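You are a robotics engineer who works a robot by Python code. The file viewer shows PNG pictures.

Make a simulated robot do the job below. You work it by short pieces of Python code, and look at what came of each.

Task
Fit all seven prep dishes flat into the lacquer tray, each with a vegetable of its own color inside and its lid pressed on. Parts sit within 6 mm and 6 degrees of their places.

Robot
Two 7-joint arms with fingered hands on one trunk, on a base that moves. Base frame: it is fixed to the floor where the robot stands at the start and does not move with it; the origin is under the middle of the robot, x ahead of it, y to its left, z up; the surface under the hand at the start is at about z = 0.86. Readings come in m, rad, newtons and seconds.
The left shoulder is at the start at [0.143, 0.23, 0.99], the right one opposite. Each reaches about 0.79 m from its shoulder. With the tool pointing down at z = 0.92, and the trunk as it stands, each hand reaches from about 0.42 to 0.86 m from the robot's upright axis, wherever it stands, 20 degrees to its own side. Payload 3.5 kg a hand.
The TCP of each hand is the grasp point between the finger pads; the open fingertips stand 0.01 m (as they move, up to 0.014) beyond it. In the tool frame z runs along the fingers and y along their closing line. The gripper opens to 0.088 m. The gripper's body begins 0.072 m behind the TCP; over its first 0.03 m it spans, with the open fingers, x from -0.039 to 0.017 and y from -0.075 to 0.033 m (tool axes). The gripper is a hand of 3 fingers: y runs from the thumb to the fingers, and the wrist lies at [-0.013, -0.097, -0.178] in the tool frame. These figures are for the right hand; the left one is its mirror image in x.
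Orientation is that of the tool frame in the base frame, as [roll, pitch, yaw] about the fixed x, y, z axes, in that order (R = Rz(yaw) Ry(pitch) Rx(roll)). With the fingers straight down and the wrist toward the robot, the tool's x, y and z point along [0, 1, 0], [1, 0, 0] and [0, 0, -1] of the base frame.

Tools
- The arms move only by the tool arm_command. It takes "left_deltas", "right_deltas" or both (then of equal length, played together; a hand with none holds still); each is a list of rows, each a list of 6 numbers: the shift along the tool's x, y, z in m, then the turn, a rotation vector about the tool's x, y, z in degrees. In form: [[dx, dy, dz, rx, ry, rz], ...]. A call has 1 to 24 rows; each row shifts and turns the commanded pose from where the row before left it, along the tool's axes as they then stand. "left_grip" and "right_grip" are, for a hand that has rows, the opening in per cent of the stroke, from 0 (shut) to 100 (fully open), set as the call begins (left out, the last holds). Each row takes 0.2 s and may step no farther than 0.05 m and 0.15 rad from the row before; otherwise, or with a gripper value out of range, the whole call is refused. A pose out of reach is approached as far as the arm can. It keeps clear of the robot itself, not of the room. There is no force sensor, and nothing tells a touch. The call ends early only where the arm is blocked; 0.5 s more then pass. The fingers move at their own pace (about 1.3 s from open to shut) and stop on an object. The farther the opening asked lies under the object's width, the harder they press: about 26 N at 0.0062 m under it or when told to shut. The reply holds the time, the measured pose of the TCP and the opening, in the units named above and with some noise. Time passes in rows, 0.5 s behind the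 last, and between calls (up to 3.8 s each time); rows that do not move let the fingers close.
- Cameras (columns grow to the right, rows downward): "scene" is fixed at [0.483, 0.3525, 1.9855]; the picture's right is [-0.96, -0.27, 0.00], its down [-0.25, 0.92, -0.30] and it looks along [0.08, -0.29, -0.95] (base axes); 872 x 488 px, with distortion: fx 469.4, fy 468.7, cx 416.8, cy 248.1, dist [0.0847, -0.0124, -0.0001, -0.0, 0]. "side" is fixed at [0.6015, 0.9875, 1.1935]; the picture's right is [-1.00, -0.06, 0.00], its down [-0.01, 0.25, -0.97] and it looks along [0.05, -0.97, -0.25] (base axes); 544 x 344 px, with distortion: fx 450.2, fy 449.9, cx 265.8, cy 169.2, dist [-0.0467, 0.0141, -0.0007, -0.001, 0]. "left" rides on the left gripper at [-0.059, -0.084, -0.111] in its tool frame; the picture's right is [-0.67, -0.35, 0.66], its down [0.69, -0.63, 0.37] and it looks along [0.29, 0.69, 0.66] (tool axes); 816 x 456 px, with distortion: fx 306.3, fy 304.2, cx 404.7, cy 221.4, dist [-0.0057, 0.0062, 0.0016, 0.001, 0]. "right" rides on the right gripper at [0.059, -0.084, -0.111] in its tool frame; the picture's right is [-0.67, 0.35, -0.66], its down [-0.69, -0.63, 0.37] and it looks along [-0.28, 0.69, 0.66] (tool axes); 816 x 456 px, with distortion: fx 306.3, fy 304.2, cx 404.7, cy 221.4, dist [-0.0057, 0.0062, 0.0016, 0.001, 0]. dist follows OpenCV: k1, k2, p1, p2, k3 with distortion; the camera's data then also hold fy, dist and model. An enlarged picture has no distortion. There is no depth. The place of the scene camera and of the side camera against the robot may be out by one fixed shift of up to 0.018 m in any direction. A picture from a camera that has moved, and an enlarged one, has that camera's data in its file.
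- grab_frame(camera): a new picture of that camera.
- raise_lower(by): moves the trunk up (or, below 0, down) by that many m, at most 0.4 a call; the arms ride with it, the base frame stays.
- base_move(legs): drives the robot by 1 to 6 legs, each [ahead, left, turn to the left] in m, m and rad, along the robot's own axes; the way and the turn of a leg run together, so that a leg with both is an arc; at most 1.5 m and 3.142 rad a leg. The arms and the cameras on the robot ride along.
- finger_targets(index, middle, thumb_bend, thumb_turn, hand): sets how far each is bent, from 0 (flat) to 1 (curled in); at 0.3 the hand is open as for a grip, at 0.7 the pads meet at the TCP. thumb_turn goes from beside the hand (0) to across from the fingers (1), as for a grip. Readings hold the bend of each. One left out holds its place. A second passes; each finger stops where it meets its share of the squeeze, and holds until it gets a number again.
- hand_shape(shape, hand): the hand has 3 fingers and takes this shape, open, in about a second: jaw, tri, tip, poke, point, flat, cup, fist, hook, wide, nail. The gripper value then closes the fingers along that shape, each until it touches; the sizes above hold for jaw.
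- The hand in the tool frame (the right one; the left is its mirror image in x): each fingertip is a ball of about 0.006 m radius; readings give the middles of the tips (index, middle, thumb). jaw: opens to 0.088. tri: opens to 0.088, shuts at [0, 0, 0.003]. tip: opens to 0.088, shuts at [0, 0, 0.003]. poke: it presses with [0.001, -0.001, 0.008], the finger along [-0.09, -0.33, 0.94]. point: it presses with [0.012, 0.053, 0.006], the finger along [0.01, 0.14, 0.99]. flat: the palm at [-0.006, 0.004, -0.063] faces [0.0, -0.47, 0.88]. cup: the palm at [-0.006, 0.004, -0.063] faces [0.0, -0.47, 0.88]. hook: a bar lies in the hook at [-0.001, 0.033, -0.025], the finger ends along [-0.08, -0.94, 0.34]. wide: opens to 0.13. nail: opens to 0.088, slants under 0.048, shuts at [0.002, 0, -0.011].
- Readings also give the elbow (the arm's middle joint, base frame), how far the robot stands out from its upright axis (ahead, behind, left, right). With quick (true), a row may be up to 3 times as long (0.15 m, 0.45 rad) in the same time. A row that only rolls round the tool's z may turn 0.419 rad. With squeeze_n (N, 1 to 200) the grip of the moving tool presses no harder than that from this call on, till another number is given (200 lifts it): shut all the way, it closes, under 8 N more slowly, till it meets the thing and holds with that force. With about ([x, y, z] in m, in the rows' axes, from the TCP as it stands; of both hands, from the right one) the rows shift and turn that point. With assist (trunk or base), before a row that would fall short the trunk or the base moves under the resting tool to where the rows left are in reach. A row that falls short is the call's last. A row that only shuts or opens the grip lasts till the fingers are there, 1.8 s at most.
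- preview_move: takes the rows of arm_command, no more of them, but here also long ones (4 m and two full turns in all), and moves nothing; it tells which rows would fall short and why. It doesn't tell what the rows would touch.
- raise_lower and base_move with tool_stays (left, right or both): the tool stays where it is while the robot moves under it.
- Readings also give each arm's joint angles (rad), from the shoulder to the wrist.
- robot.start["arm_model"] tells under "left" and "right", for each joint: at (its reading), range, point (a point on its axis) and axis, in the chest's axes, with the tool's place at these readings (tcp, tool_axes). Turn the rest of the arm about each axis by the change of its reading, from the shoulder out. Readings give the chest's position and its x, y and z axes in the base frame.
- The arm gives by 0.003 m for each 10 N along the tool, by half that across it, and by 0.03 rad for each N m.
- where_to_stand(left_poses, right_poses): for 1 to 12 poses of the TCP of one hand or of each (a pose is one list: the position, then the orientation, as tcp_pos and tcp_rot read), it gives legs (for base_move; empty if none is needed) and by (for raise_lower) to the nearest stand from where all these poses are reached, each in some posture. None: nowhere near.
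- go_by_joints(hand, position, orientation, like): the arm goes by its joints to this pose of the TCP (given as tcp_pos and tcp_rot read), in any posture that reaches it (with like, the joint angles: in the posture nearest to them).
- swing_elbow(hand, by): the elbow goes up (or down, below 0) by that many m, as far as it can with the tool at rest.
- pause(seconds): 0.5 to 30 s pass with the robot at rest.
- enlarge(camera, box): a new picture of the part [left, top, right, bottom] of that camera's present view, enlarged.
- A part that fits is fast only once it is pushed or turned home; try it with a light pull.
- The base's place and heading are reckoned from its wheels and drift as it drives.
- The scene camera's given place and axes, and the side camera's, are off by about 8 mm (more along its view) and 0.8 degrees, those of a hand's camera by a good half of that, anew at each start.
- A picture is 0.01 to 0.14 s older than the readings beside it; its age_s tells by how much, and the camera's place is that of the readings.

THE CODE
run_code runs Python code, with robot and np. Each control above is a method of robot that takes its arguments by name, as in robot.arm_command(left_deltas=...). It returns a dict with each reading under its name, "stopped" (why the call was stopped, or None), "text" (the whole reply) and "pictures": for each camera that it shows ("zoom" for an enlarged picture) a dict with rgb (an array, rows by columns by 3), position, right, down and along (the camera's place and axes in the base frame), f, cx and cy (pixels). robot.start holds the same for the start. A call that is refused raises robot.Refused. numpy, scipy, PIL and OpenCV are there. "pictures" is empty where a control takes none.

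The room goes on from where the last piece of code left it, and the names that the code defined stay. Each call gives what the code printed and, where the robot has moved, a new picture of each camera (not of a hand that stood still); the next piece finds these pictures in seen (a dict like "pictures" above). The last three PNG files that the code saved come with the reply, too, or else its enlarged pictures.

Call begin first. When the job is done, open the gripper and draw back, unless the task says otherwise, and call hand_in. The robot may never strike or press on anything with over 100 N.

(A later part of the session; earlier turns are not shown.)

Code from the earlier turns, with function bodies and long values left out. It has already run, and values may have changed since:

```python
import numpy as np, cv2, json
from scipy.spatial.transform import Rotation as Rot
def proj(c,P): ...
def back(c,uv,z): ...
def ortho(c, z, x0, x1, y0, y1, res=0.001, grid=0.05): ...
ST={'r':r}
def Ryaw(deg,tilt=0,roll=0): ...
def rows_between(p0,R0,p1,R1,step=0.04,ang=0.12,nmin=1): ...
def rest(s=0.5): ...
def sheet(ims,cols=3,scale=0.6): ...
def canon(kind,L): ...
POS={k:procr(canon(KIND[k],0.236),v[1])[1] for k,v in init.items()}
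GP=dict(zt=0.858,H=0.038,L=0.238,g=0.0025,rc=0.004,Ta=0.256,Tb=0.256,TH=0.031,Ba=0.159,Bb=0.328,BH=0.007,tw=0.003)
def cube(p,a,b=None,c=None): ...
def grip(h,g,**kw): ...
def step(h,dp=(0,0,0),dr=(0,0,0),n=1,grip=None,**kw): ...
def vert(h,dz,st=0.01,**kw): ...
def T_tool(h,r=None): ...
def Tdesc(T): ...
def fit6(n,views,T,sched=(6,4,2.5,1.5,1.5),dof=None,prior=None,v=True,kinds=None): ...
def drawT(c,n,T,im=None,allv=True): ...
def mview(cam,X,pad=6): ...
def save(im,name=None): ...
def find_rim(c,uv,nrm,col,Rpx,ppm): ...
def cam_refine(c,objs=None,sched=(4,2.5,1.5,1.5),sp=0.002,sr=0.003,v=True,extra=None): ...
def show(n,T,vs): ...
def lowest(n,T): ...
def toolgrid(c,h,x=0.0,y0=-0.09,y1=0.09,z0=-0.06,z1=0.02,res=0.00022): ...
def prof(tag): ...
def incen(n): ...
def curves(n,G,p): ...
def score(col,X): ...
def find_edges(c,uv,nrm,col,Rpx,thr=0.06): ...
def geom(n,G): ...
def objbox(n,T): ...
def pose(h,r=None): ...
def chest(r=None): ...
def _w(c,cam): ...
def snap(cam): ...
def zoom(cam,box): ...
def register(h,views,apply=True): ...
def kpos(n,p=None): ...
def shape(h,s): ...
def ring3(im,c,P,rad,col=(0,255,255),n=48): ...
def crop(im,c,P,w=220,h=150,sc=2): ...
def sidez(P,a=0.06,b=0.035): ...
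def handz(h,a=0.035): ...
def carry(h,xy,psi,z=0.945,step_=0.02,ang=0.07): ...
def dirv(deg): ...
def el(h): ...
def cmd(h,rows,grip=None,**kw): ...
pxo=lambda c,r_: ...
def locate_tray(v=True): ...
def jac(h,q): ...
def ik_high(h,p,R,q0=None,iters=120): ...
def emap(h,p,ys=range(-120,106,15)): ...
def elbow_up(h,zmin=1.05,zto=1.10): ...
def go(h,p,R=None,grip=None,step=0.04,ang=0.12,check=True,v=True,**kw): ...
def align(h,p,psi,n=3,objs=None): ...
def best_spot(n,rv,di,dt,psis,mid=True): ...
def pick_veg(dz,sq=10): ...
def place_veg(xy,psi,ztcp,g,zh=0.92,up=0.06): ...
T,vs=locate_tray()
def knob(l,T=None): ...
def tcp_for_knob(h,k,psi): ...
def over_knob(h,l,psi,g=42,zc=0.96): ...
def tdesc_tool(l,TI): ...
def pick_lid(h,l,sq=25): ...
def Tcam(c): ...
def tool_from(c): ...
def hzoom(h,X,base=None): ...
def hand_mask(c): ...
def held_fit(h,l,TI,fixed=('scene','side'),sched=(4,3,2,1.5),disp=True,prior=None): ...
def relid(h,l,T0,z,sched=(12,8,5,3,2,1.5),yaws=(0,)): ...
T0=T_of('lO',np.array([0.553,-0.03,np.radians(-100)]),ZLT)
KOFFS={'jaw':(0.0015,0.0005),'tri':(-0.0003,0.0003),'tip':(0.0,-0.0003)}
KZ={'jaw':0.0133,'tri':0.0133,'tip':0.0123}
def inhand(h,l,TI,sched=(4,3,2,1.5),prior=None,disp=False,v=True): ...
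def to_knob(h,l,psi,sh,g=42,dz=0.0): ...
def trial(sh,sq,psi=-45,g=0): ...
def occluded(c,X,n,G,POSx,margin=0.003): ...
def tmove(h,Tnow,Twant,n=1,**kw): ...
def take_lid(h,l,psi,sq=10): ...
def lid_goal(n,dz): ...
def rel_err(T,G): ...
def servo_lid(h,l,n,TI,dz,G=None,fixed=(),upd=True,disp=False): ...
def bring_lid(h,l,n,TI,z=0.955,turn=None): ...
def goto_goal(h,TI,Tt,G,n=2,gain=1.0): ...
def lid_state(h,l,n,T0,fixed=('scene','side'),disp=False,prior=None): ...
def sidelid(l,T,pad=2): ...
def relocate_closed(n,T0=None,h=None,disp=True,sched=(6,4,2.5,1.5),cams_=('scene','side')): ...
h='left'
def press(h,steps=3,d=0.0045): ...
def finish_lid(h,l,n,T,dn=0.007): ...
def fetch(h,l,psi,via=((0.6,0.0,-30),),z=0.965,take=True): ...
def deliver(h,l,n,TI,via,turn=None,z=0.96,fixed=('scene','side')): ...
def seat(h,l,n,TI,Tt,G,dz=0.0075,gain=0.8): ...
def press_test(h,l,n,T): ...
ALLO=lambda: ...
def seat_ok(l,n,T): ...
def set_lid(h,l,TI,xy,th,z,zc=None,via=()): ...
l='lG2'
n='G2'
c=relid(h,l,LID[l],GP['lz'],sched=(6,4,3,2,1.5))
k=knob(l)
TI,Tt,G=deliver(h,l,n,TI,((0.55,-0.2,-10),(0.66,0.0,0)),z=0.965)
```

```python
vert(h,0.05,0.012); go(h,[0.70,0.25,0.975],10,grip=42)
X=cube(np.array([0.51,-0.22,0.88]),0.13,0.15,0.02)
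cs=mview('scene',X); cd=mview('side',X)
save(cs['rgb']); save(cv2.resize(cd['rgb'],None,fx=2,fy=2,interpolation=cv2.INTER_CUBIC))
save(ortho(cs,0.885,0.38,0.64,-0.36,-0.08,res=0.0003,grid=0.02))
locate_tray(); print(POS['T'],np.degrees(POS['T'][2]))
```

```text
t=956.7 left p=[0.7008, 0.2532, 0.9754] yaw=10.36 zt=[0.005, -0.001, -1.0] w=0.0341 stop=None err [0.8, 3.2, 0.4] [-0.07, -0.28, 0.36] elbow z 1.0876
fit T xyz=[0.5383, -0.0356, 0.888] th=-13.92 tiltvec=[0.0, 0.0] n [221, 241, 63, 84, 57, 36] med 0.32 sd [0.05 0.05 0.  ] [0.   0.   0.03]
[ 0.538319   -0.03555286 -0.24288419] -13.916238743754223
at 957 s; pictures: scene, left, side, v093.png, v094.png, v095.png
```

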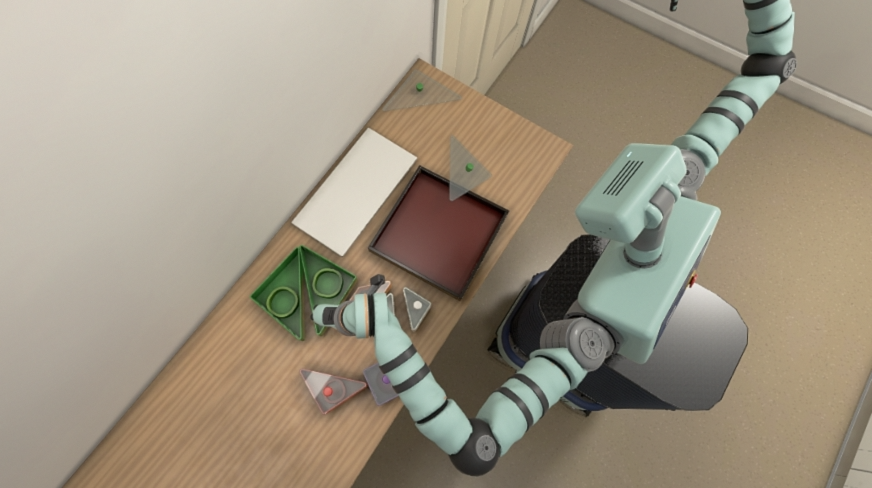

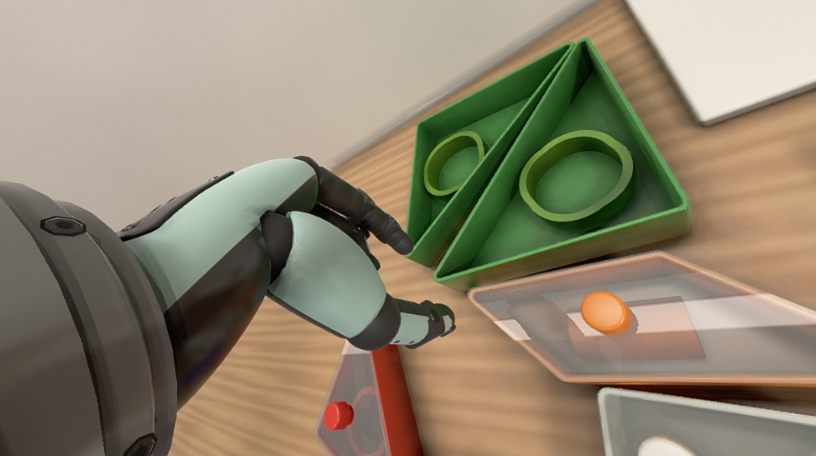

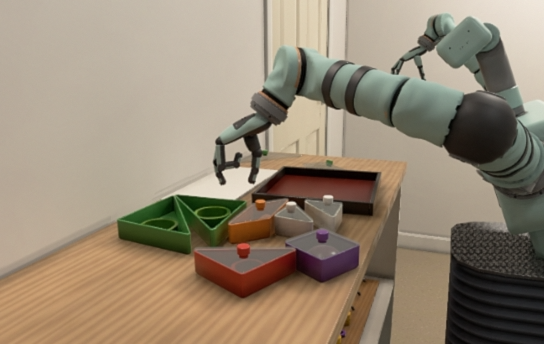

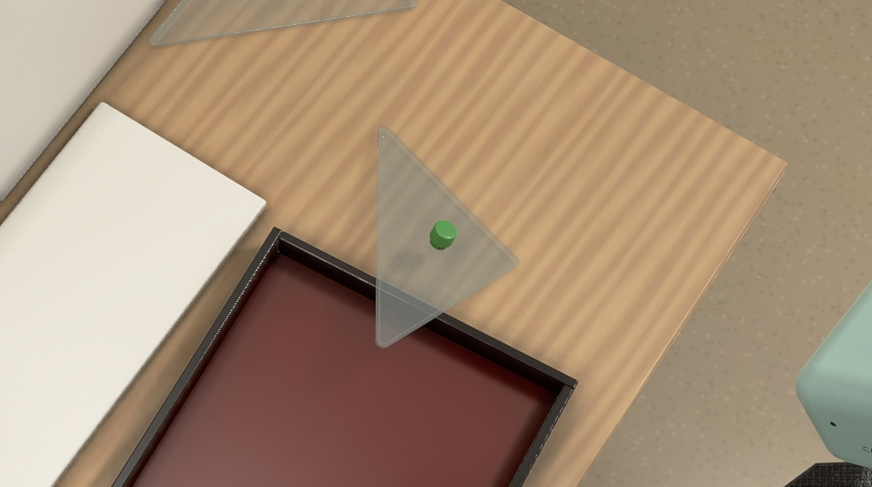

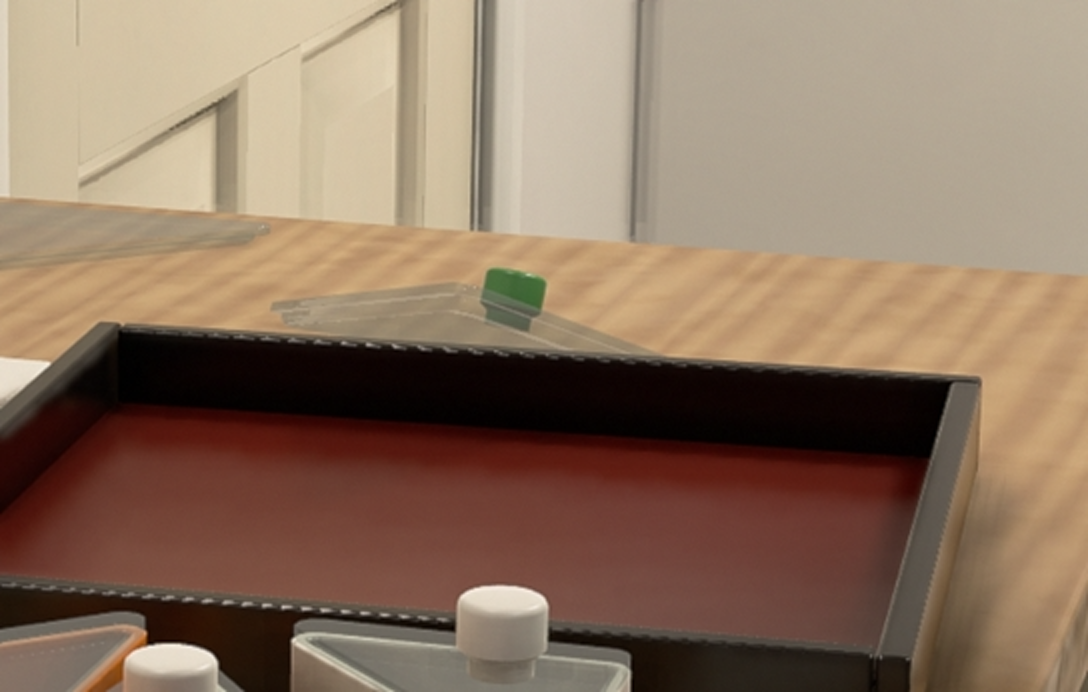

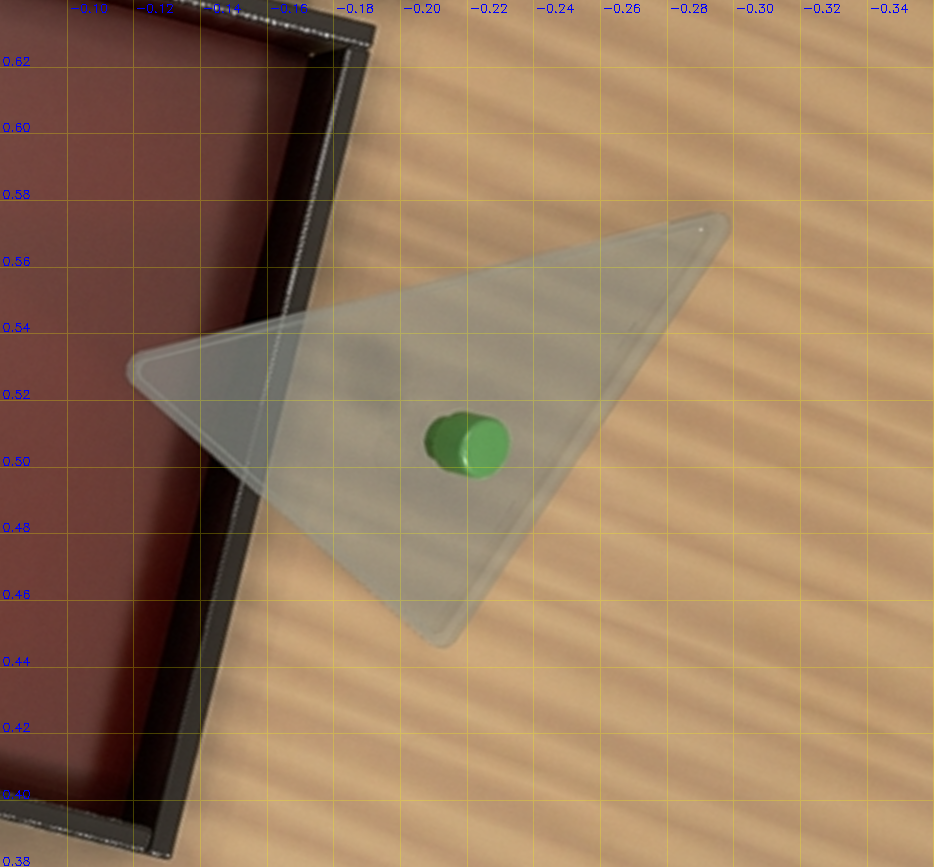

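```python
print([ (np.round(j['range'],2).tolist()) for j in robot.start['arm_model']['left']['joints']] if 'joints' in robot.start['arm_model']['left'] else robot.start['arm_model']['left'])
l='lR'; n='R'; k=knob(l); print(k, emap(h,[0.69,0.43,0.912],range(-45,121,15)))
go(h,[*tcp_for_knob(h,k,40),0.96],40,step=0.03,ang=0.08)
T=relocate_closed(n,None,h,disp=False)
TI=to_knob(h,l,40,'tip'); grip(h,0,squeeze_n=10); rest(); TI=inhand(h,l,TI); a=sidez(knob(l)+[0,0,0.012],0.04,0.025)
step(h,(0,0,0.004),n=2); step(h,(0.012,0.03,0),n=5); rest(); TI=inhand(h,l,TI)
step(h,(0,0,-0.005),n=2); rest(); T=T_tool(h)@TI; grip(h,42); vert(h,0.022); T=relocate_closed(n,T,h,disp=False)
save(cv2.resize(a,None,fx=2,fy=2,interpolation=cv2.INTER_CUBIC))
```

```text
{'at': [2.36161, 1.16867, -1.05261, 1.72124, 2.37557, -2.26072, 1.89438], 'range': [[-1.15192, 2.96706], [-0.40143, 2.56563], [-2.56563, 2.56563], [0.03491, 2.51327], [-2.86234, 2.86234], [-2.86234, 2.86234], [-3.00197, 3.00197]], 'point': [[0.0353, 0.1737, -0.0001], [0.0492, 0.231, 0.0324], [0.09, 0.2847, 0.0926], [0.1883, 0.3874, 0.2508], [0.2056, 0.3225, 0.3193], [0.2138, 0.1557, 0.4188], [0.261, 0.1557, 0.3905]], 'axis': [[0.0011, -0.9555, -0.2949], [-0.714, -0.2072, 0.6688], [-0.4514, -0.594, -0.6659], [0.8854, -0.205, -0.4172], [-0.0425, 0.8581, -0.5117], [-0.8517, 0.2745, -0.4465], [-0.8573, 0.0, 0.5149]], 'slides': [False, False, False, False, False, False, False], 'tcp': [0.3703, 0.143, 0.2902], 'tool_axes': [[-0.0005, 1.0, -0.0009], [0.9271, 0.0008, 0.3748], [0.3747, -0.0006, -0.9271]]}
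[0.67399601 0.39626256 0.90003009] -30:1.07 -15:1.08 0:1.09 15:1.09 30:1.07 45:1.07 60:1.09 75:1.11 90:1.12 105:1.12 120:1.11
t=959.4 left p=[0.6761, 0.3928, 0.9576] yaw=39.63 zt=[-0.003, -0.001, -1.0] w=0.035 stop=None err [0.6, -4.4, -2.4] [-0.05, 0.15, -0.37] elbow z 1.0715
fit lR xyz=[0.6743, 0.3893, 0.9] th=3.42 tiltvec=[0.0, 0.0] n [85, 24, 91] med 0.69 sd [0.14 0.11 0.  ] [0.   0.   0.16]
last correction [-0.   0.  -0.8]
    knob base in tool [0.3, -1.9, 12.5] normal tilt(deg) [-0.09, -0.29] yaw -36.77 [[-0.0002, 0.0237, 0.004], [0.0073, -0.0032, -0.0397], [-0.0002, -0.0254, 0.0039]] 0.035
    knob base in tool [0.6, -3.1, 11.9] normal tilt(deg) [0.26, -0.53] yaw -36.44 [[-0.0001, 0.0117, 0.0032], [0.0073, -0.0018, -0.0477], [-0.0005, -0.0143, 0.002]] 0.0126
    knob base in tool [0.9, -3.1, 11.9] normal tilt(deg) [1.57, -0.38] yaw -36.45 [[-0.0001, 0.0117, 0.0032], [0.0069, -0.0013, -0.0494], [-0.0005, -0.0143, 0.002]] 0.0125
fit lR xyz=[0.6853, 0.4191, 0.9] th=3.74 tiltvec=[0.0, 0.0] n [77, 23, 88] med 0.70 sd [0.14 0.12 0.  ] [0.   0.   0.16]
at 974 s; pictures: scene, left, side, v096.png
```

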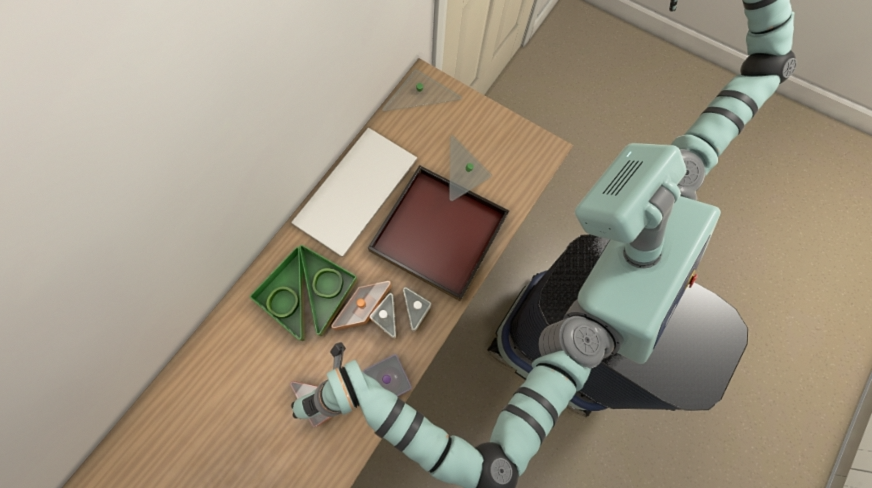

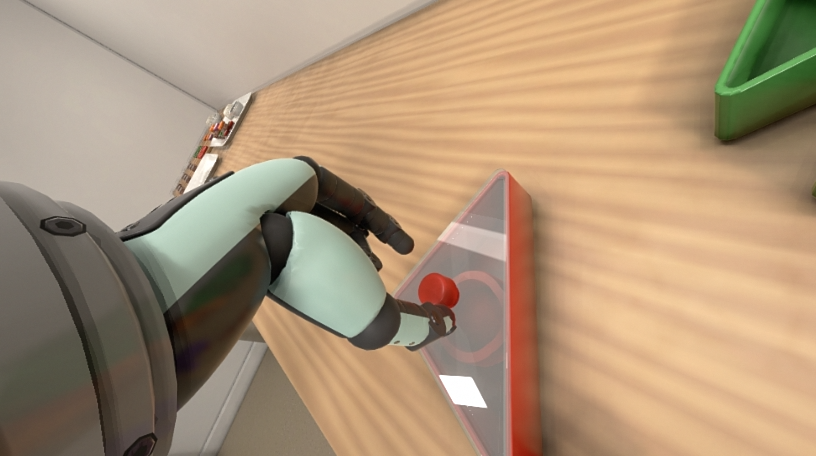

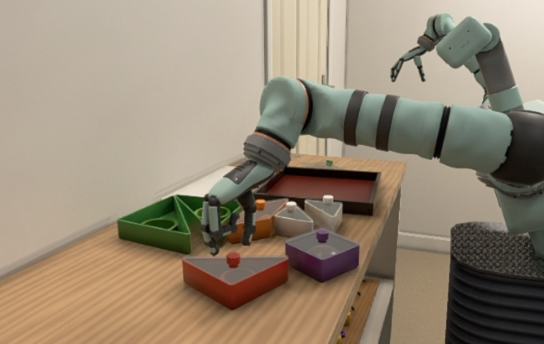

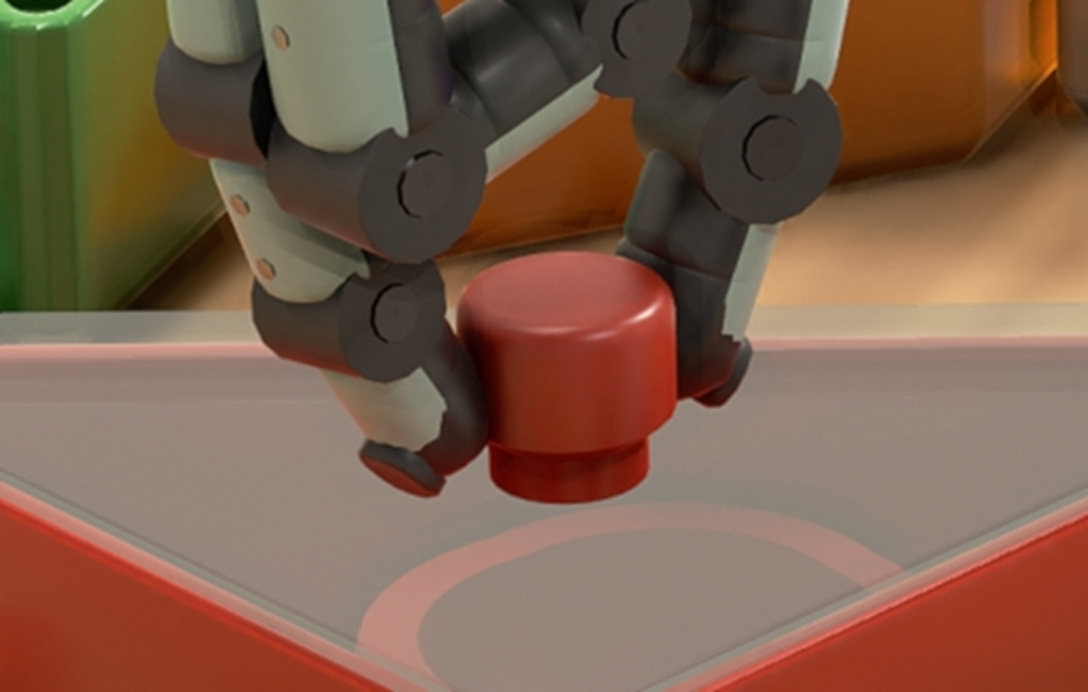

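```python
def shake(h,a=0.012,r=4,reps=2):
    rows=[]
    for v in ([a,0,0,0,0,0],[0,a,0,0,0,0],[0,0,0,0,0,r]):
        v=np.array(v,float)
        for i in range(reps): rows+=[list(v),list(-v),list(-v),list(v)]
    return cmd(h,rows)
def gtest(sh,sq,g=0,dz=0.0,psi=20,l='lR',n='R',nshake=2,lift=0.006):
    print('---',sh,sq,g,dz,psi)
    if ST['r'][h+'_shape']!=sh: vert(h,0.014); shape(h,sh)
    TI0=to_knob(h,l,psi,sh,dz=dz); grip(h,g,squeeze_n=sq); rest(); TI=inhand(h,l,TI0,sched=(7,5,3,2,1.5))
    vert(h,lift,0.003); rest(); TI=inhand(h,l,TI,sched=(7,5,3,2,1.5))
    for i in range(nshake):
        if np.degrees(Rot.from_matrix(TI[:3,:3]@TI0[:3,:3].T).magnitude())>10 or ST['r'][h+'_gripper_width']<0.005: break
        shake(h); rest(); TI=inhand(h,l,TI,sched=(7,5,3,2,1.5))
    im=sidez(T_tool(h)[:3,3],0.04,0.025)
    vert(h,-lift-0.0005,0.003); T=T_tool(h)@TI; grip(h,42); rest(); vert(h,0.022-dz,0.008); relocate_closed(n,T,h,disp=False,sched=(10,6,4,2.5,1.5)); return im
ims=[gtest('tip',10),gtest('tip',6),gtest('tip',200,g=16)]
save(sheet(ims,2,1.5))
```

```text
--- tip 10 0 0.0 20
last correction [ 0.1 -0.   0.3]
    knob base in tool [0.3, -2.1, 13.6] normal tilt(deg) [0.41, 0.07] yaw -16.48 [[-0.0004, 0.0236, 0.0044], [0.0066, -0.003, -0.0398], [0.0002, -0.0248, 0.0027]] 0.0348
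    knob base in tool [0.7, -4.3, 13.8] normal tilt(deg) [0.41, 0.31] yaw -18.72 [[-0.0015, 0.0099, 0.0037], [0.007, -0.0034, -0.0468], [0.0, -0.0158, 0.0026]] 0.0087
    knob base in tool [1.0, -4.4, 13.8] normal tilt(deg) [2.18, -0.56] yaw -18.40 [[-0.0015, 0.0099, 0.0037], [0.007, -0.0029, -0.0491], [0.0001, -0.0147, 0.003]] 0.0086
    knob base in tool [2.0, -4.6, 14.4] normal tilt(deg) [2.6, -1.84] yaw -13.59 [[-0.0015, 0.0099, 0.0037], [0.0072, -0.0034, -0.0491], [-0.0017, -0.0144, 0.0015]] 0.0103
    knob base in tool [1.0, -4.7, 14.1] normal tilt(deg) [2.13, 0.18] yaw -12.90 [[-0.0018, 0.0088, 0.0036], [0.0075, -0.0021, -0.0494], [-0.0022, -0.0145, 0.003]] 0.0102
fit lR xyz=[0.6829, 0.419, 0.9] th=7.57 tiltvec=[0.0, 0.0] n [83, 18, 90] med 0.59 sd [0.14 0.11 0.  ] [0.   0.   0.15]
--- tip 6 0 0.0 20
last correction [-0.6  0.4  0. ]
    knob base in tool [-0.2, -1.6, 13.0] normal tilt(deg) [-0.21, 0.23] yaw -12.71 [[-0.0013, 0.0245, 0.0035], [0.0072, -0.0026, -0.0402], [-0.0006, -0.025, 0.0033]] 0.0339
    knob base in tool [0.3, -3.7, 13.2] normal tilt(deg) [-0.24, 0.32] yaw -12.63 [[-0.0001, 0.0101, 0.0024], [0.007, -0.0032, -0.0439], [-0.0001, -0.016, 0.0022]] 0.016
    knob base in tool [1.2, -4.0, 13.6] normal tilt(deg) [3.58, 0.19] yaw -13.36 [[-0.0005, 0.0105, 0.0025], [0.0073, -0.0019, -0.0473], [-0.0001, -0.016, 0.0022]] 0.0144
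    knob base in tool [2.6, -4.2, 13.4] normal tilt(deg) [4.86, -0.89] yaw -13.02 [[0.0003, 0.0104, 0.0033], [0.008, -0.0018, -0.049], [-0.0001, -0.016, 0.0022]] 0.0133
    knob base in tool [2.5, -4.4, 13.4] normal tilt(deg) [4.71, 0.14] yaw -10.12 [[-0.0013, 0.0095, 0.0028], [0.008, -0.0018, -0.049], [-0.0012, -0.0161, 0.0022]] 0.0141
fit lR xyz=[0.6801, 0.4202, 0.9] th=10.28 tiltvec=[0.0, 0.0] n [83, 16, 89] med 0.54 sd [0.14 0.11 0.  ] [0.   0.   0.15]
--- tip 200 16 0.0 20
last correction [0.5 0.4 0. ]
    knob base in tool [0.4, -1.6, 13.0] normal tilt(deg) [-0.14, 0.34] yaw -10.13 [[0.0002, 0.0243, 0.0024], [0.0068, -0.0031, -0.04], [0.0011, -0.0262, 0.0021]] 0.0371
    knob base in tool [2.2, -2.0, 12.7] normal tilt(deg) [-0.36, 0.29] yaw -9.56 [[-0.0006, 0.0104, 0.0027], [0.007, -0.003, -0.0475], [-0.0004, -0.014, 0.0007]] 0.0156
    knob base in tool [2.7, -2.3, 13.4] normal tilt(deg) [1.95, -1.22] yaw -13.64 [[-0.0016, 0.0113, 0.0027], [0.0068, -0.0015, -0.0495], [0.0004, -0.0129, 0.0021]] 0.0155
    knob base in tool [8.0, -5.9, 10.6] normal tilt(deg) [2.14, 0.57] yaw -9.60 [[0.0003, 0.013, 0.0042], [0.0073, -0.0028, -0.0395], [-0.0004, -0.0124, 0.0029]] 0.0123
    knob base in tool [14.5, -4.1, 12.4] normal tilt(deg) [-3.53, -6.51] yaw -6.82 [[0.0003, 0.013, 0.0042], [0.0073, -0.0028, -0.0395], [-0.0004, -0.0124, 0.0029]] 0.0123
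fit lR xyz=[0.6734, 0.4373, 0.9] th=10.98 tiltvec=[0.0, 0.0] n [64, 17, 91] med 0.64 sd [0.14 0.12 0.  ] [0.   0.   0.16]
at 1048 s; pictures: scene, left, side, v097.png
```

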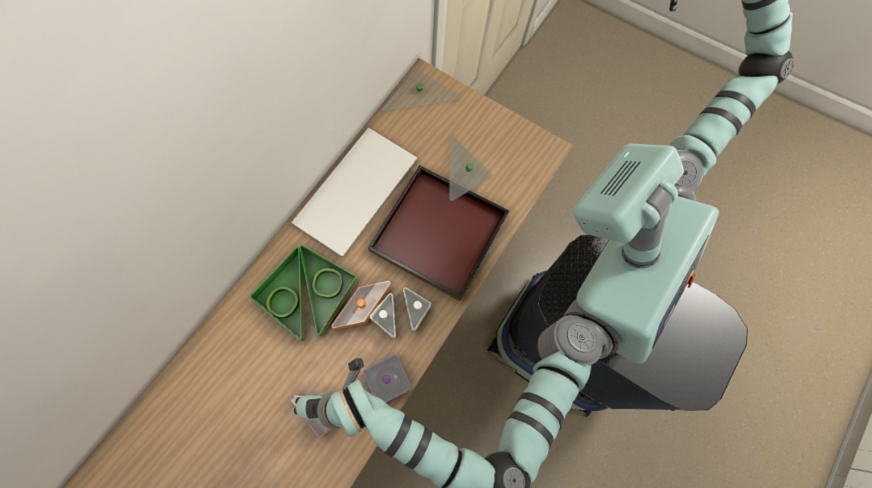

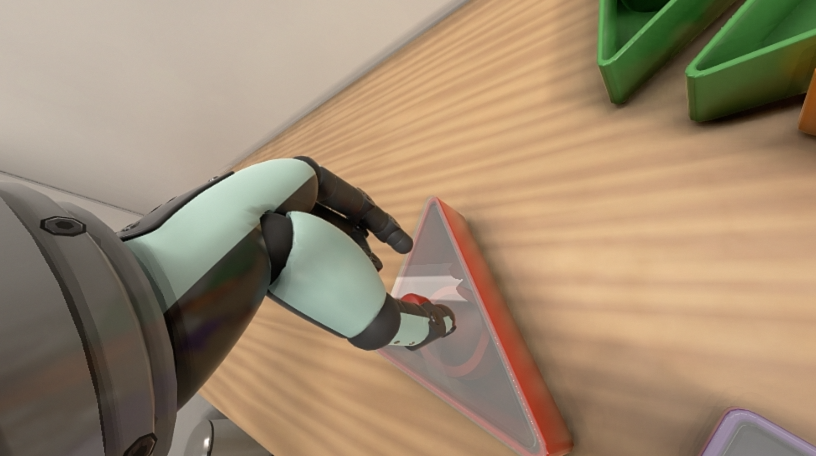

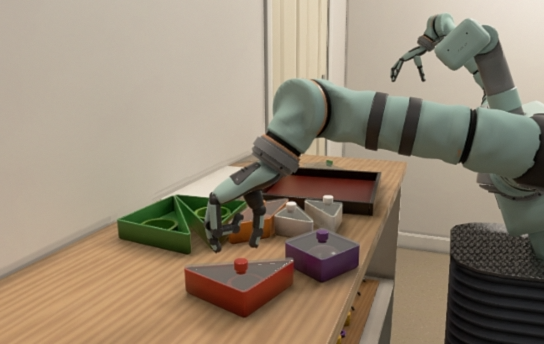

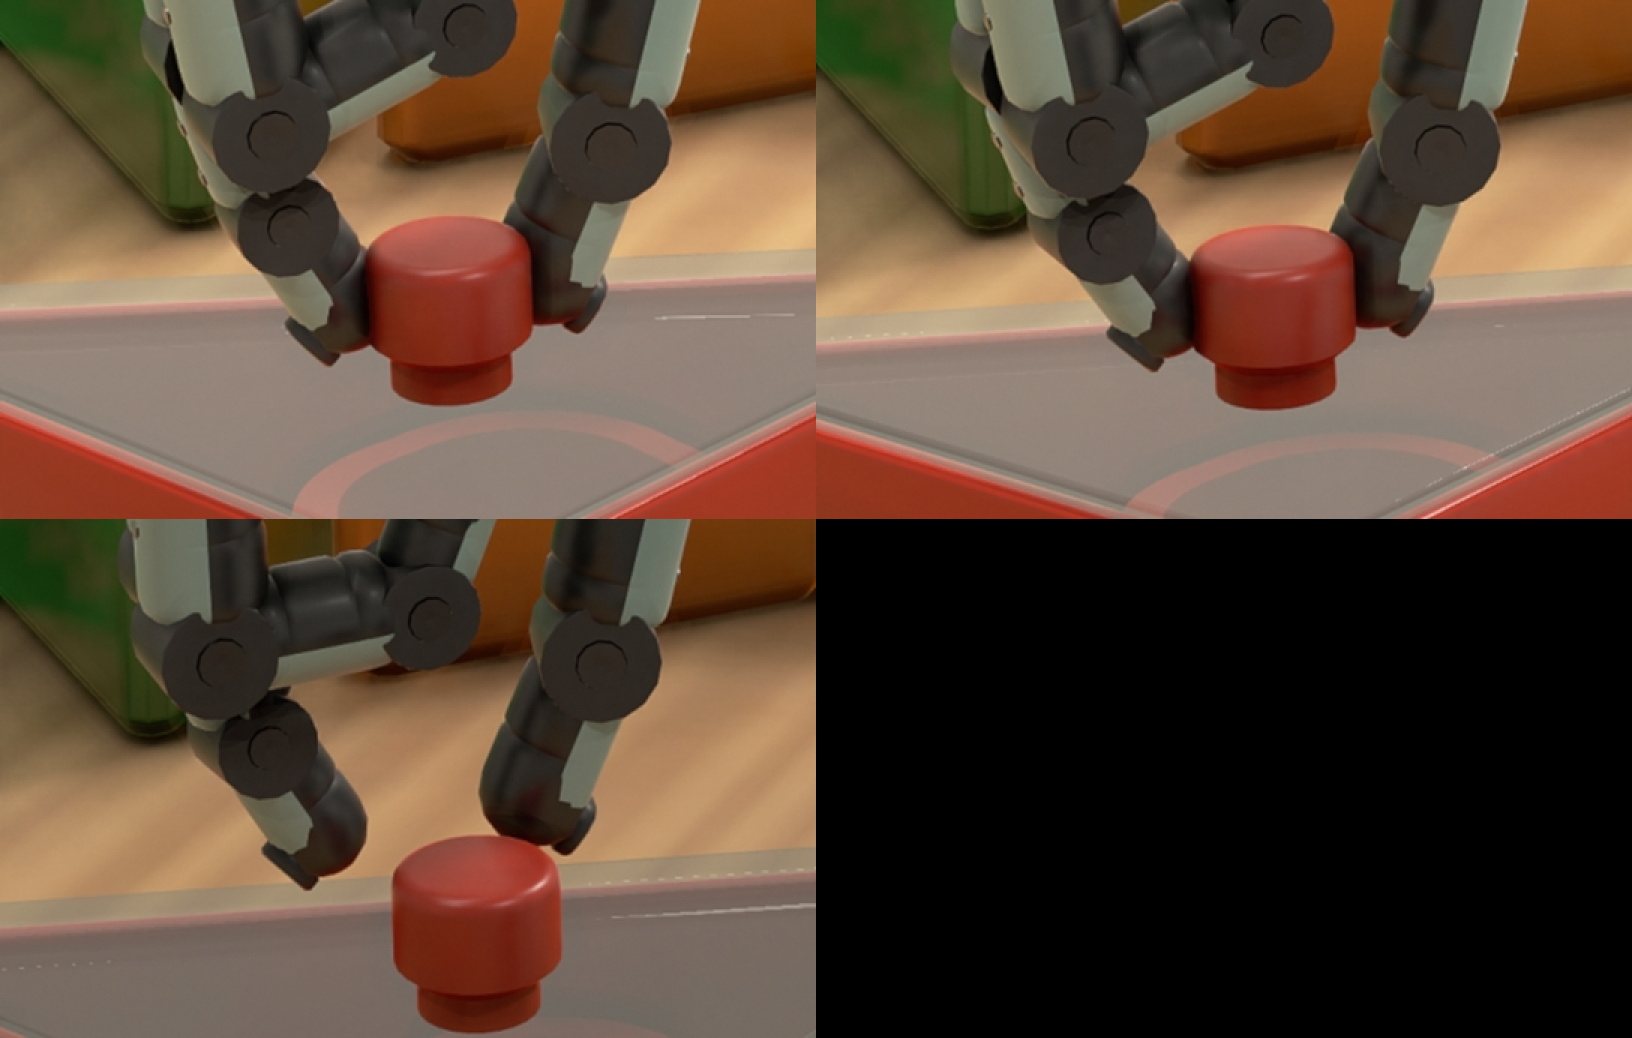

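```python
ims=[gtest('jaw',10,dz=-0.0015),gtest('tri',10,dz=-0.0015)]
save(sheet(ims,2,1.5))
```

```text
--- jaw 10 0 -0.0015 20
last correction [-0.1  0.4  0.6]
    knob base in tool [1.0, 0.8, 12.9] normal tilt(deg) [0.25, -0.02] yaw -8.86 [[-0.0042, 0.0237, 0.0029], [0.0093, 0.0238, 0.0027], [0.0, -0.0248, 0.0023]] 0.037
    knob base in tool [1.8, -1.1, 12.9] normal tilt(deg) [0.05, 0.14] yaw -8.81 [[-0.0049, 0.0122, 0.0032], [0.009, 0.0126, 0.0027], [0.0003, -0.0122, 0.0023]] 0.0134
    knob base in tool [1.9, -0.9, 13.1] normal tilt(deg) [1.23, -0.82] yaw -8.59 [[-0.0049, 0.0122, 0.0032], [0.0093, 0.0143, 0.0036], [0.0003, -0.0122, 0.0023]] 0.0124
    knob base in tool [2.2, -1.4, 13.4] normal tilt(deg) [1.53, -1.17] yaw -7.01 [[-0.0053, 0.0106, 0.0028], [0.009, 0.0128, 0.0031], [-0.0005, -0.0123, 0.0023]] 0.0127
    knob base in tool [2.5, 2.5, 14.9] normal tilt(deg) [0.48, -3.36] yaw -7.49 [[-0.0055, 0.0103, 0.0032], [0.009, 0.0128, 0.0031], [-0.0003, -0.0116, 0.0023]] 0.0126
fit lR xyz=[0.6715, 0.4385, 0.9] th=11.92 tiltvec=[0.0, 0.0] n [82, 18, 89] med 0.58 sd [0.13 0.11 0.  ] [0.   0.   0.14]
--- tri 10 0 -0.0015 20
last correction [-0.3 -0.5  0. ]
    knob base in tool [0.4, 0.4, 12.4] normal tilt(deg) [0.02, 0.17] yaw -8.17 [[-0.0063, 0.0237, 0.0025], [0.0074, 0.0244, 0.0042], [-0.0005, -0.0258, 0.0019]] 0.0369
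    knob base in tool [1.0, -1.7, 12.3] normal tilt(deg) [0.07, 0.77] yaw -8.01 [[-0.0074, 0.01, 0.0036], [0.0072, 0.0133, 0.003], [0.0001, -0.0125, 0.0022]] 0.0139
    knob base in tool [1.4, -1.9, 12.1] normal tilt(deg) [1.4, 0.1] yaw -8.07 [[-0.0068, 0.0095, 0.0036], [0.0072, 0.0133, 0.003], [-0.0007, -0.0124, 0.0018]] 0.0144
    knob base in tool [1.6, -2.0, 12.3] normal tilt(deg) [0.98, -0.38] yaw -7.04 [[-0.0068, 0.0095, 0.0036], [0.0079, 0.0117, 0.0031], [-0.0007, -0.0124, 0.0018]] 0.0132
    knob base in tool [1.6, 2.0, 13.6] normal tilt(deg) [1.48, -2.94] yaw -6.92 [[-0.0078, 0.0084, 0.0031], [0.0072, 0.0127, 0.0029], [-0.0007, -0.0124, 0.0018]] 0.0121
fit lR xyz=[0.669, 0.4387, 0.9] th=12.10 tiltvec=[0.0, 0.0] n [83, 19, 89] med 0.55 sd [0.14 0.11 0.  ] [0.   0.   0.14]
at 1101 s; pictures: scene, left, side, v098.png
```

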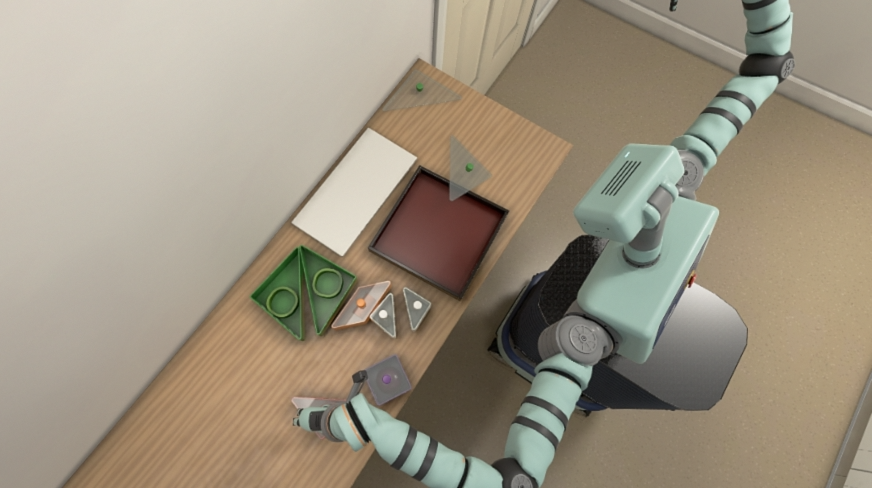

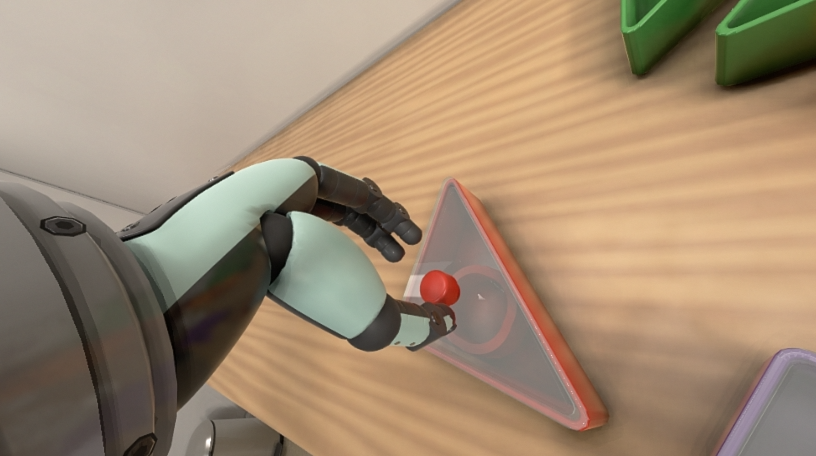

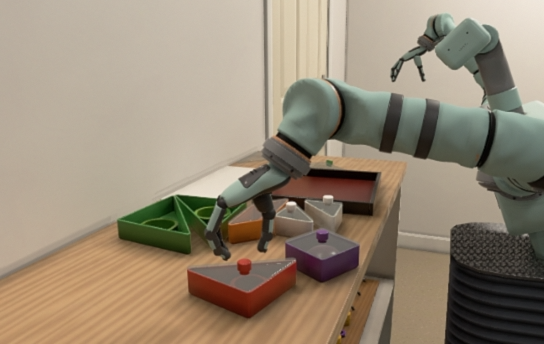

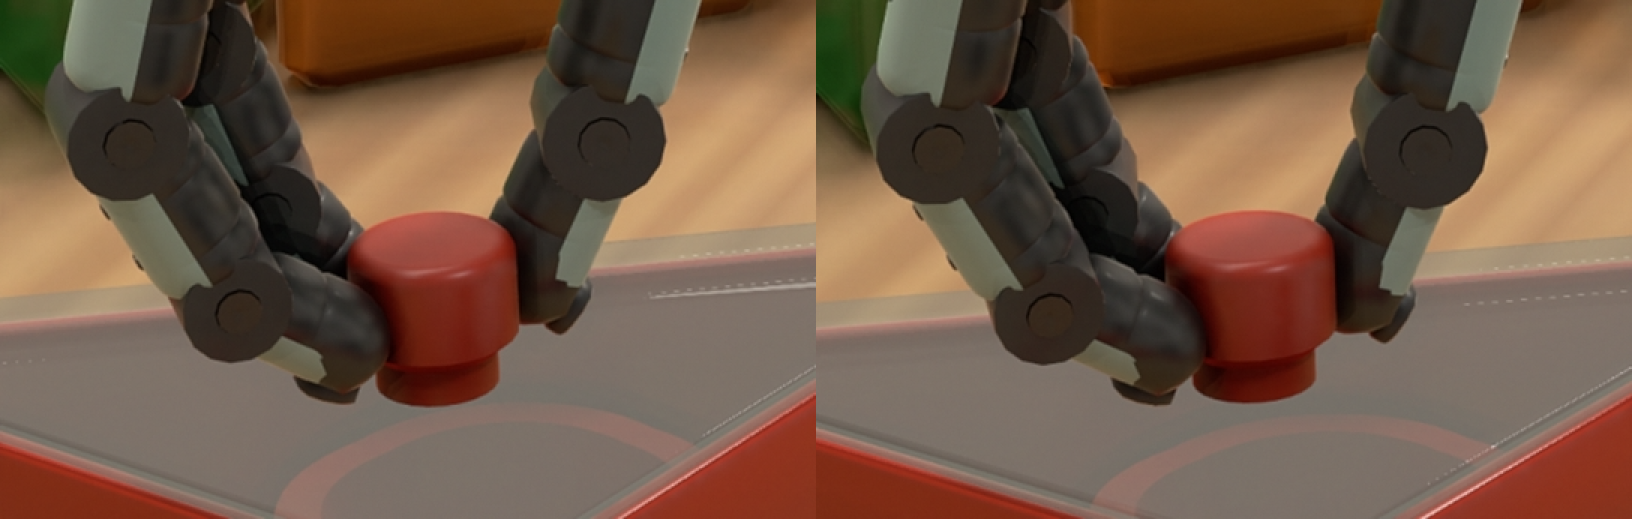

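```python
KOFFS['tri']=(0.0008,-0.001); KZ['tri']=0.0115
l='lG2'; n='G2'
vert(h,0.035,0.012); go(h,[0.64,0.1,0.975],-10,step=0.03,ang=0.08,v=False); go(h,[0.56,-0.13,0.975],-20,step=0.03,ang=0.08); rest()
pts=[]
for (x,y),z in (((0.529,-0.120),0.912),((0.574,-0.297),0.867),((0.447,-0.212),0.867)):
    pts.append(back(cs,proj(cs,np.array([x,y,0.885])),z))
pts=np.array(pts); print(pts)
V=canon('L',GP['L']); Vr=np.c_[V,np.zeros(3)]; Vr=Vr*[[0.9,1,1],[0.9,1,1],[1,0.96,1]]
P_=pts[[1,0,2]]
Rr,_=Rot.align_vectors(P_-P_.mean(0),Vr-Vr.mean(0)); T0=np.eye(4); T0[:3,:3]=Rr.as_matrix(); T0[:3,3]=P_.mean(0)-Rr.apply(Vr.mean(0)); print(Tdesc(T0))
c=mview(h,None); c['mask']=hand_mask(c); c=cam_refine(c,objs=ALLO(),sp=0.0012,sr=0.002)
vs=[c,mview('scene',objbox(l,T0),10),mview('side',objbox(l,T0),6)]
T=fit6(l,vs,T0,sched=(10,7,5,3,2,1.5)); save(sheet([drawT(v,l,T,allv=False) for v in vs],2,1))
```

```text
t=1109.2 left p=[0.5633, -0.128, 0.9756] yaw=-19.89 zt=[0.005, -0.01, -1.0] w=0.0372 stop=None err [3.3, 2.0, 0.6] [-0.6, -0.31, 0.11] elbow z 1.13
[[[ 0.52799019 -0.10834053  0.912     ]]

 [[ 0.57541394 -0.30768653  0.867     ]]

 [[ 0.44632342 -0.22128737  0.867     ]]]
Traceback (most recent call last):
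  File "code110", line 10, in <module>
    Rr,_=Rot.align_vectors(P_-P_.mean(0),Vr-Vr.mean(0)); T0=np.eye(4); T0[:3,:3]=Rr.as_matrix(); T0[:3,3]=P_.mean(0)-Rr.apply(Vr.mean(0)); print(Tdesc(T0))
         ~~~~~~~~~~~~~~~~~^^^^^^^^^^^^^^^^^^^^^^^^^^^^^
ValueError: Expected inputs `a` and `b` to have same shapes, got (3, 1, 3) and (3, 3) respectively.
at 1110 s; pictures: scene, left, side
```

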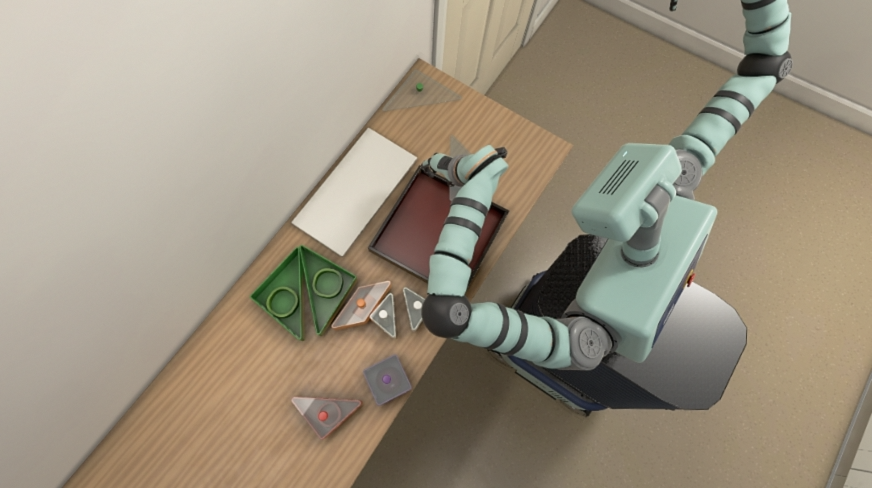

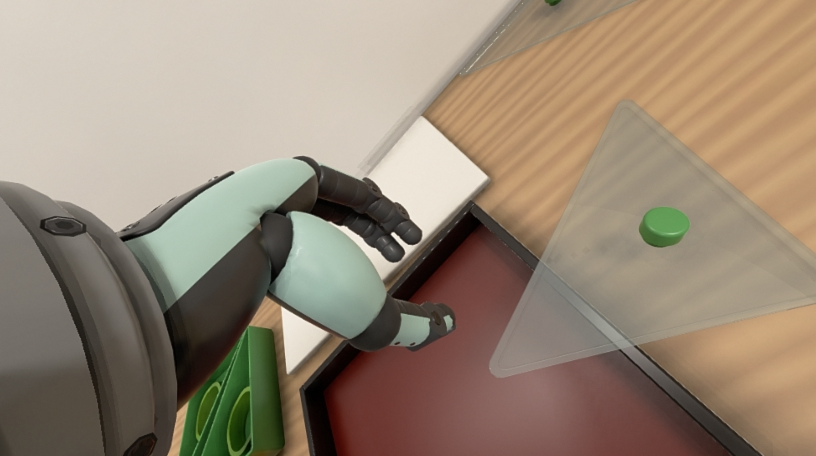

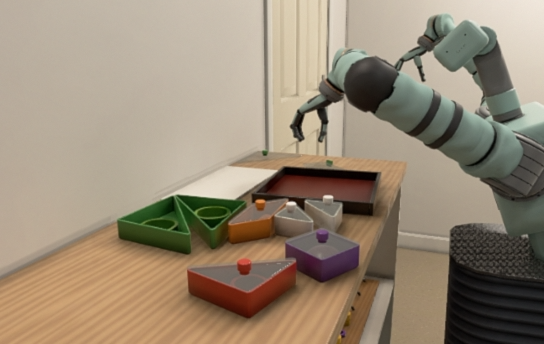

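```python
pts=pts.reshape(3,3); P_=pts[[1,0,2]]
Rr,_=Rot.align_vectors(P_-P_.mean(0),Vr-Vr.mean(0)); T0=np.eye(4); T0[:3,:3]=Rr.as_matrix(); T0[:3,3]=P_.mean(0)-Rr.apply(Vr.mean(0)); print(Tdesc(T0))
c=mview(h,None); c['mask']=hand_mask(c); c=cam_refine(c,objs=ALLO(),sp=0.0012,sr=0.002)
vs=[c,cs,cd]
T=fit6(l,vs,T0,sched=(10,7,5,3,2,1.5)); save(sheet([drawT(v,l,T,allv=False) for v in vs],2,1)); print(knob(l,T))
```

```text
xyz=[0.5156, -0.2126, 0.8818] th=102.47 tiltvec=[14.64, -9.8]
cam left n 151 med 0.19 true-minus-read at TCP (mm) [-0.1  2.2 -0.6] rot [-0.02 -0.04  0.03] sd [0.5 0.4 0.3 1.1 1.3 0.9]
fit lG2 xyz=[0.5206, -0.2103, 0.8798] th=100.79 tiltvec=[11.76, -6.26] n [102, 64, 82] med 0.44 sd [0.11 0.17 0.15] [0.11 0.16 0.09]
[ 0.51122316 -0.211853    0.87847199]
at 1110 s; pictures: v099.png
```

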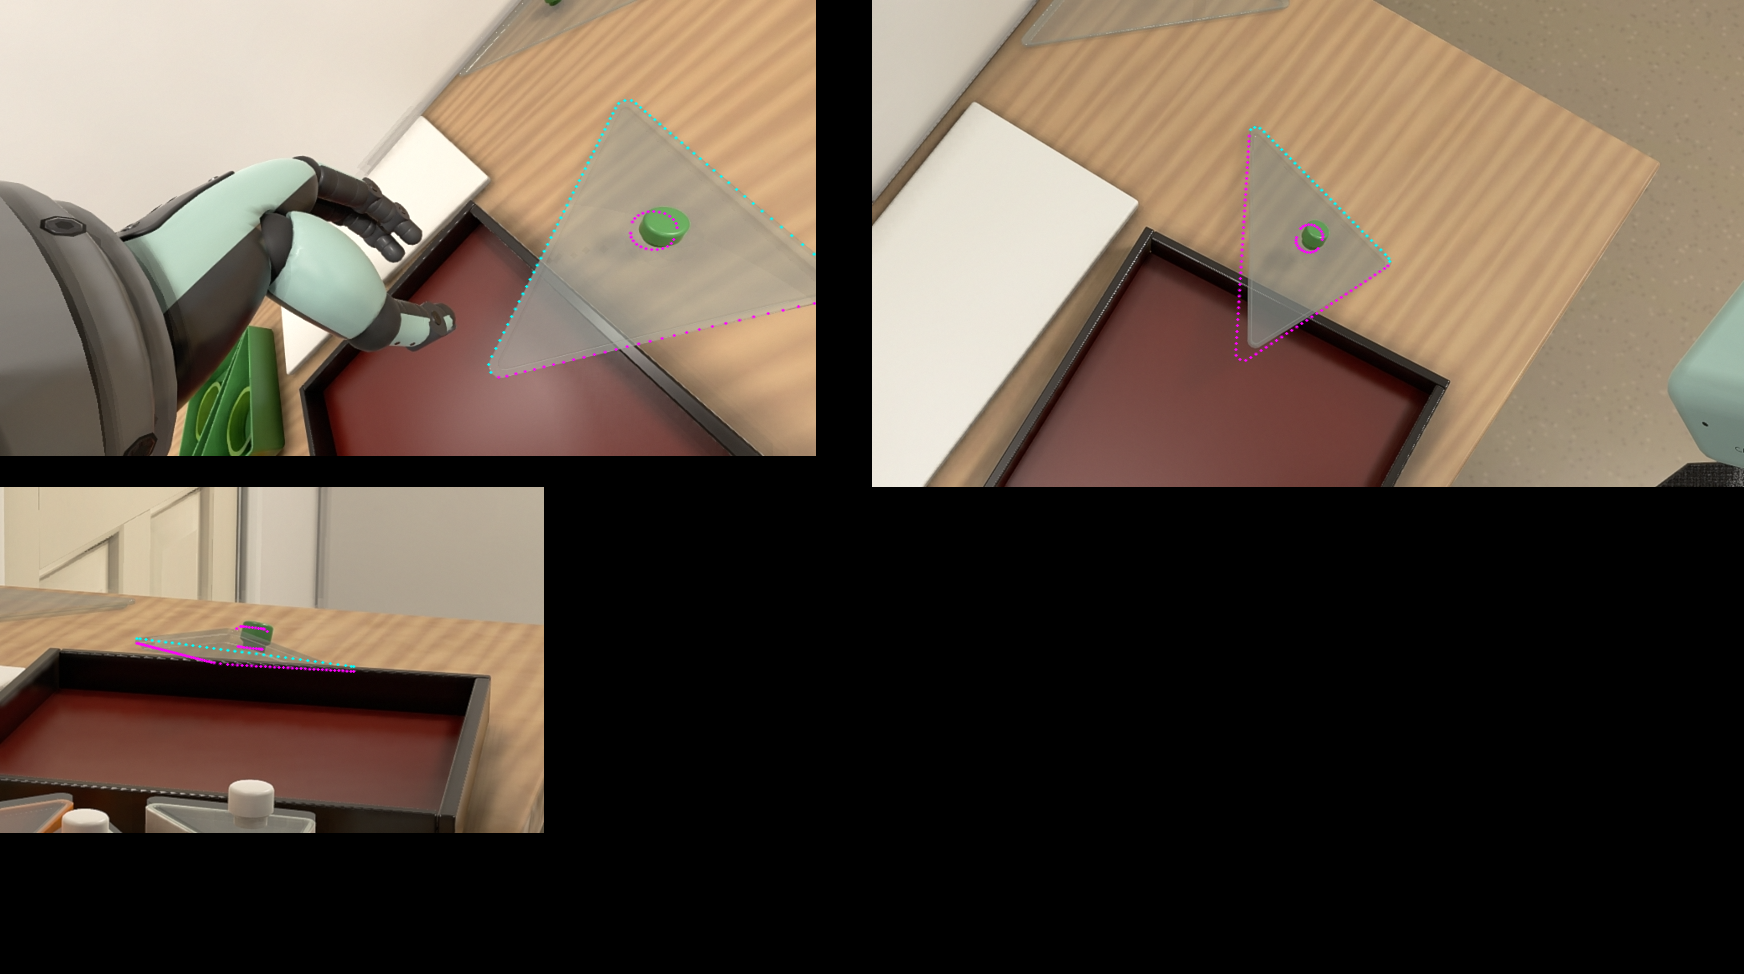

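```python
best=None
for zA in (0.918,0.925,0.932):
    pA=back(cs,proj(cs,np.array([0.529,-0.120,0.885])),zA).ravel(); P_=np.array([pts[1],pA,pts[2]])
    Rr,_=Rot.align_vectors(P_-P_.mean(0),Vr-Vr.mean(0)); T0=np.eye(4); T0[:3,:3]=Rr.as_matrix(); T0[:3,3]=P_.mean(0)-Rr.apply(Vr.mean(0))
    T=fit6(l,vs,T0,sched=(6,4,3,2,1.5))
save(sheet([drawT(v,l,T,allv=False) for v in vs],2,1)); print(knob(l,T))
```

```text
fit lG2 xyz=[0.5179, -0.2125, 0.8839] th=102.76 tiltvec=[16.82, -11.11] n [120, 128, 52] med 0.35 sd [0.09 0.13 0.17] [0.14 0.19 0.07]
fit lG2 xyz=[0.5179, -0.2125, 0.8839] th=102.76 tiltvec=[16.82, -11.11] n [120, 128, 52] med 0.35 sd [0.09 0.13 0.17] [0.14 0.19 0.08]
fit lG2 xyz=[0.5179, -0.2125, 0.8839] th=102.76 tiltvec=[16.82, -11.11] n [120, 128, 52] med 0.34 sd [0.08 0.13 0.17] [0.14 0.19 0.08]
[ 0.50874891 -0.21394837  0.88153349]
at 1110 s; pictures: v100.png
```

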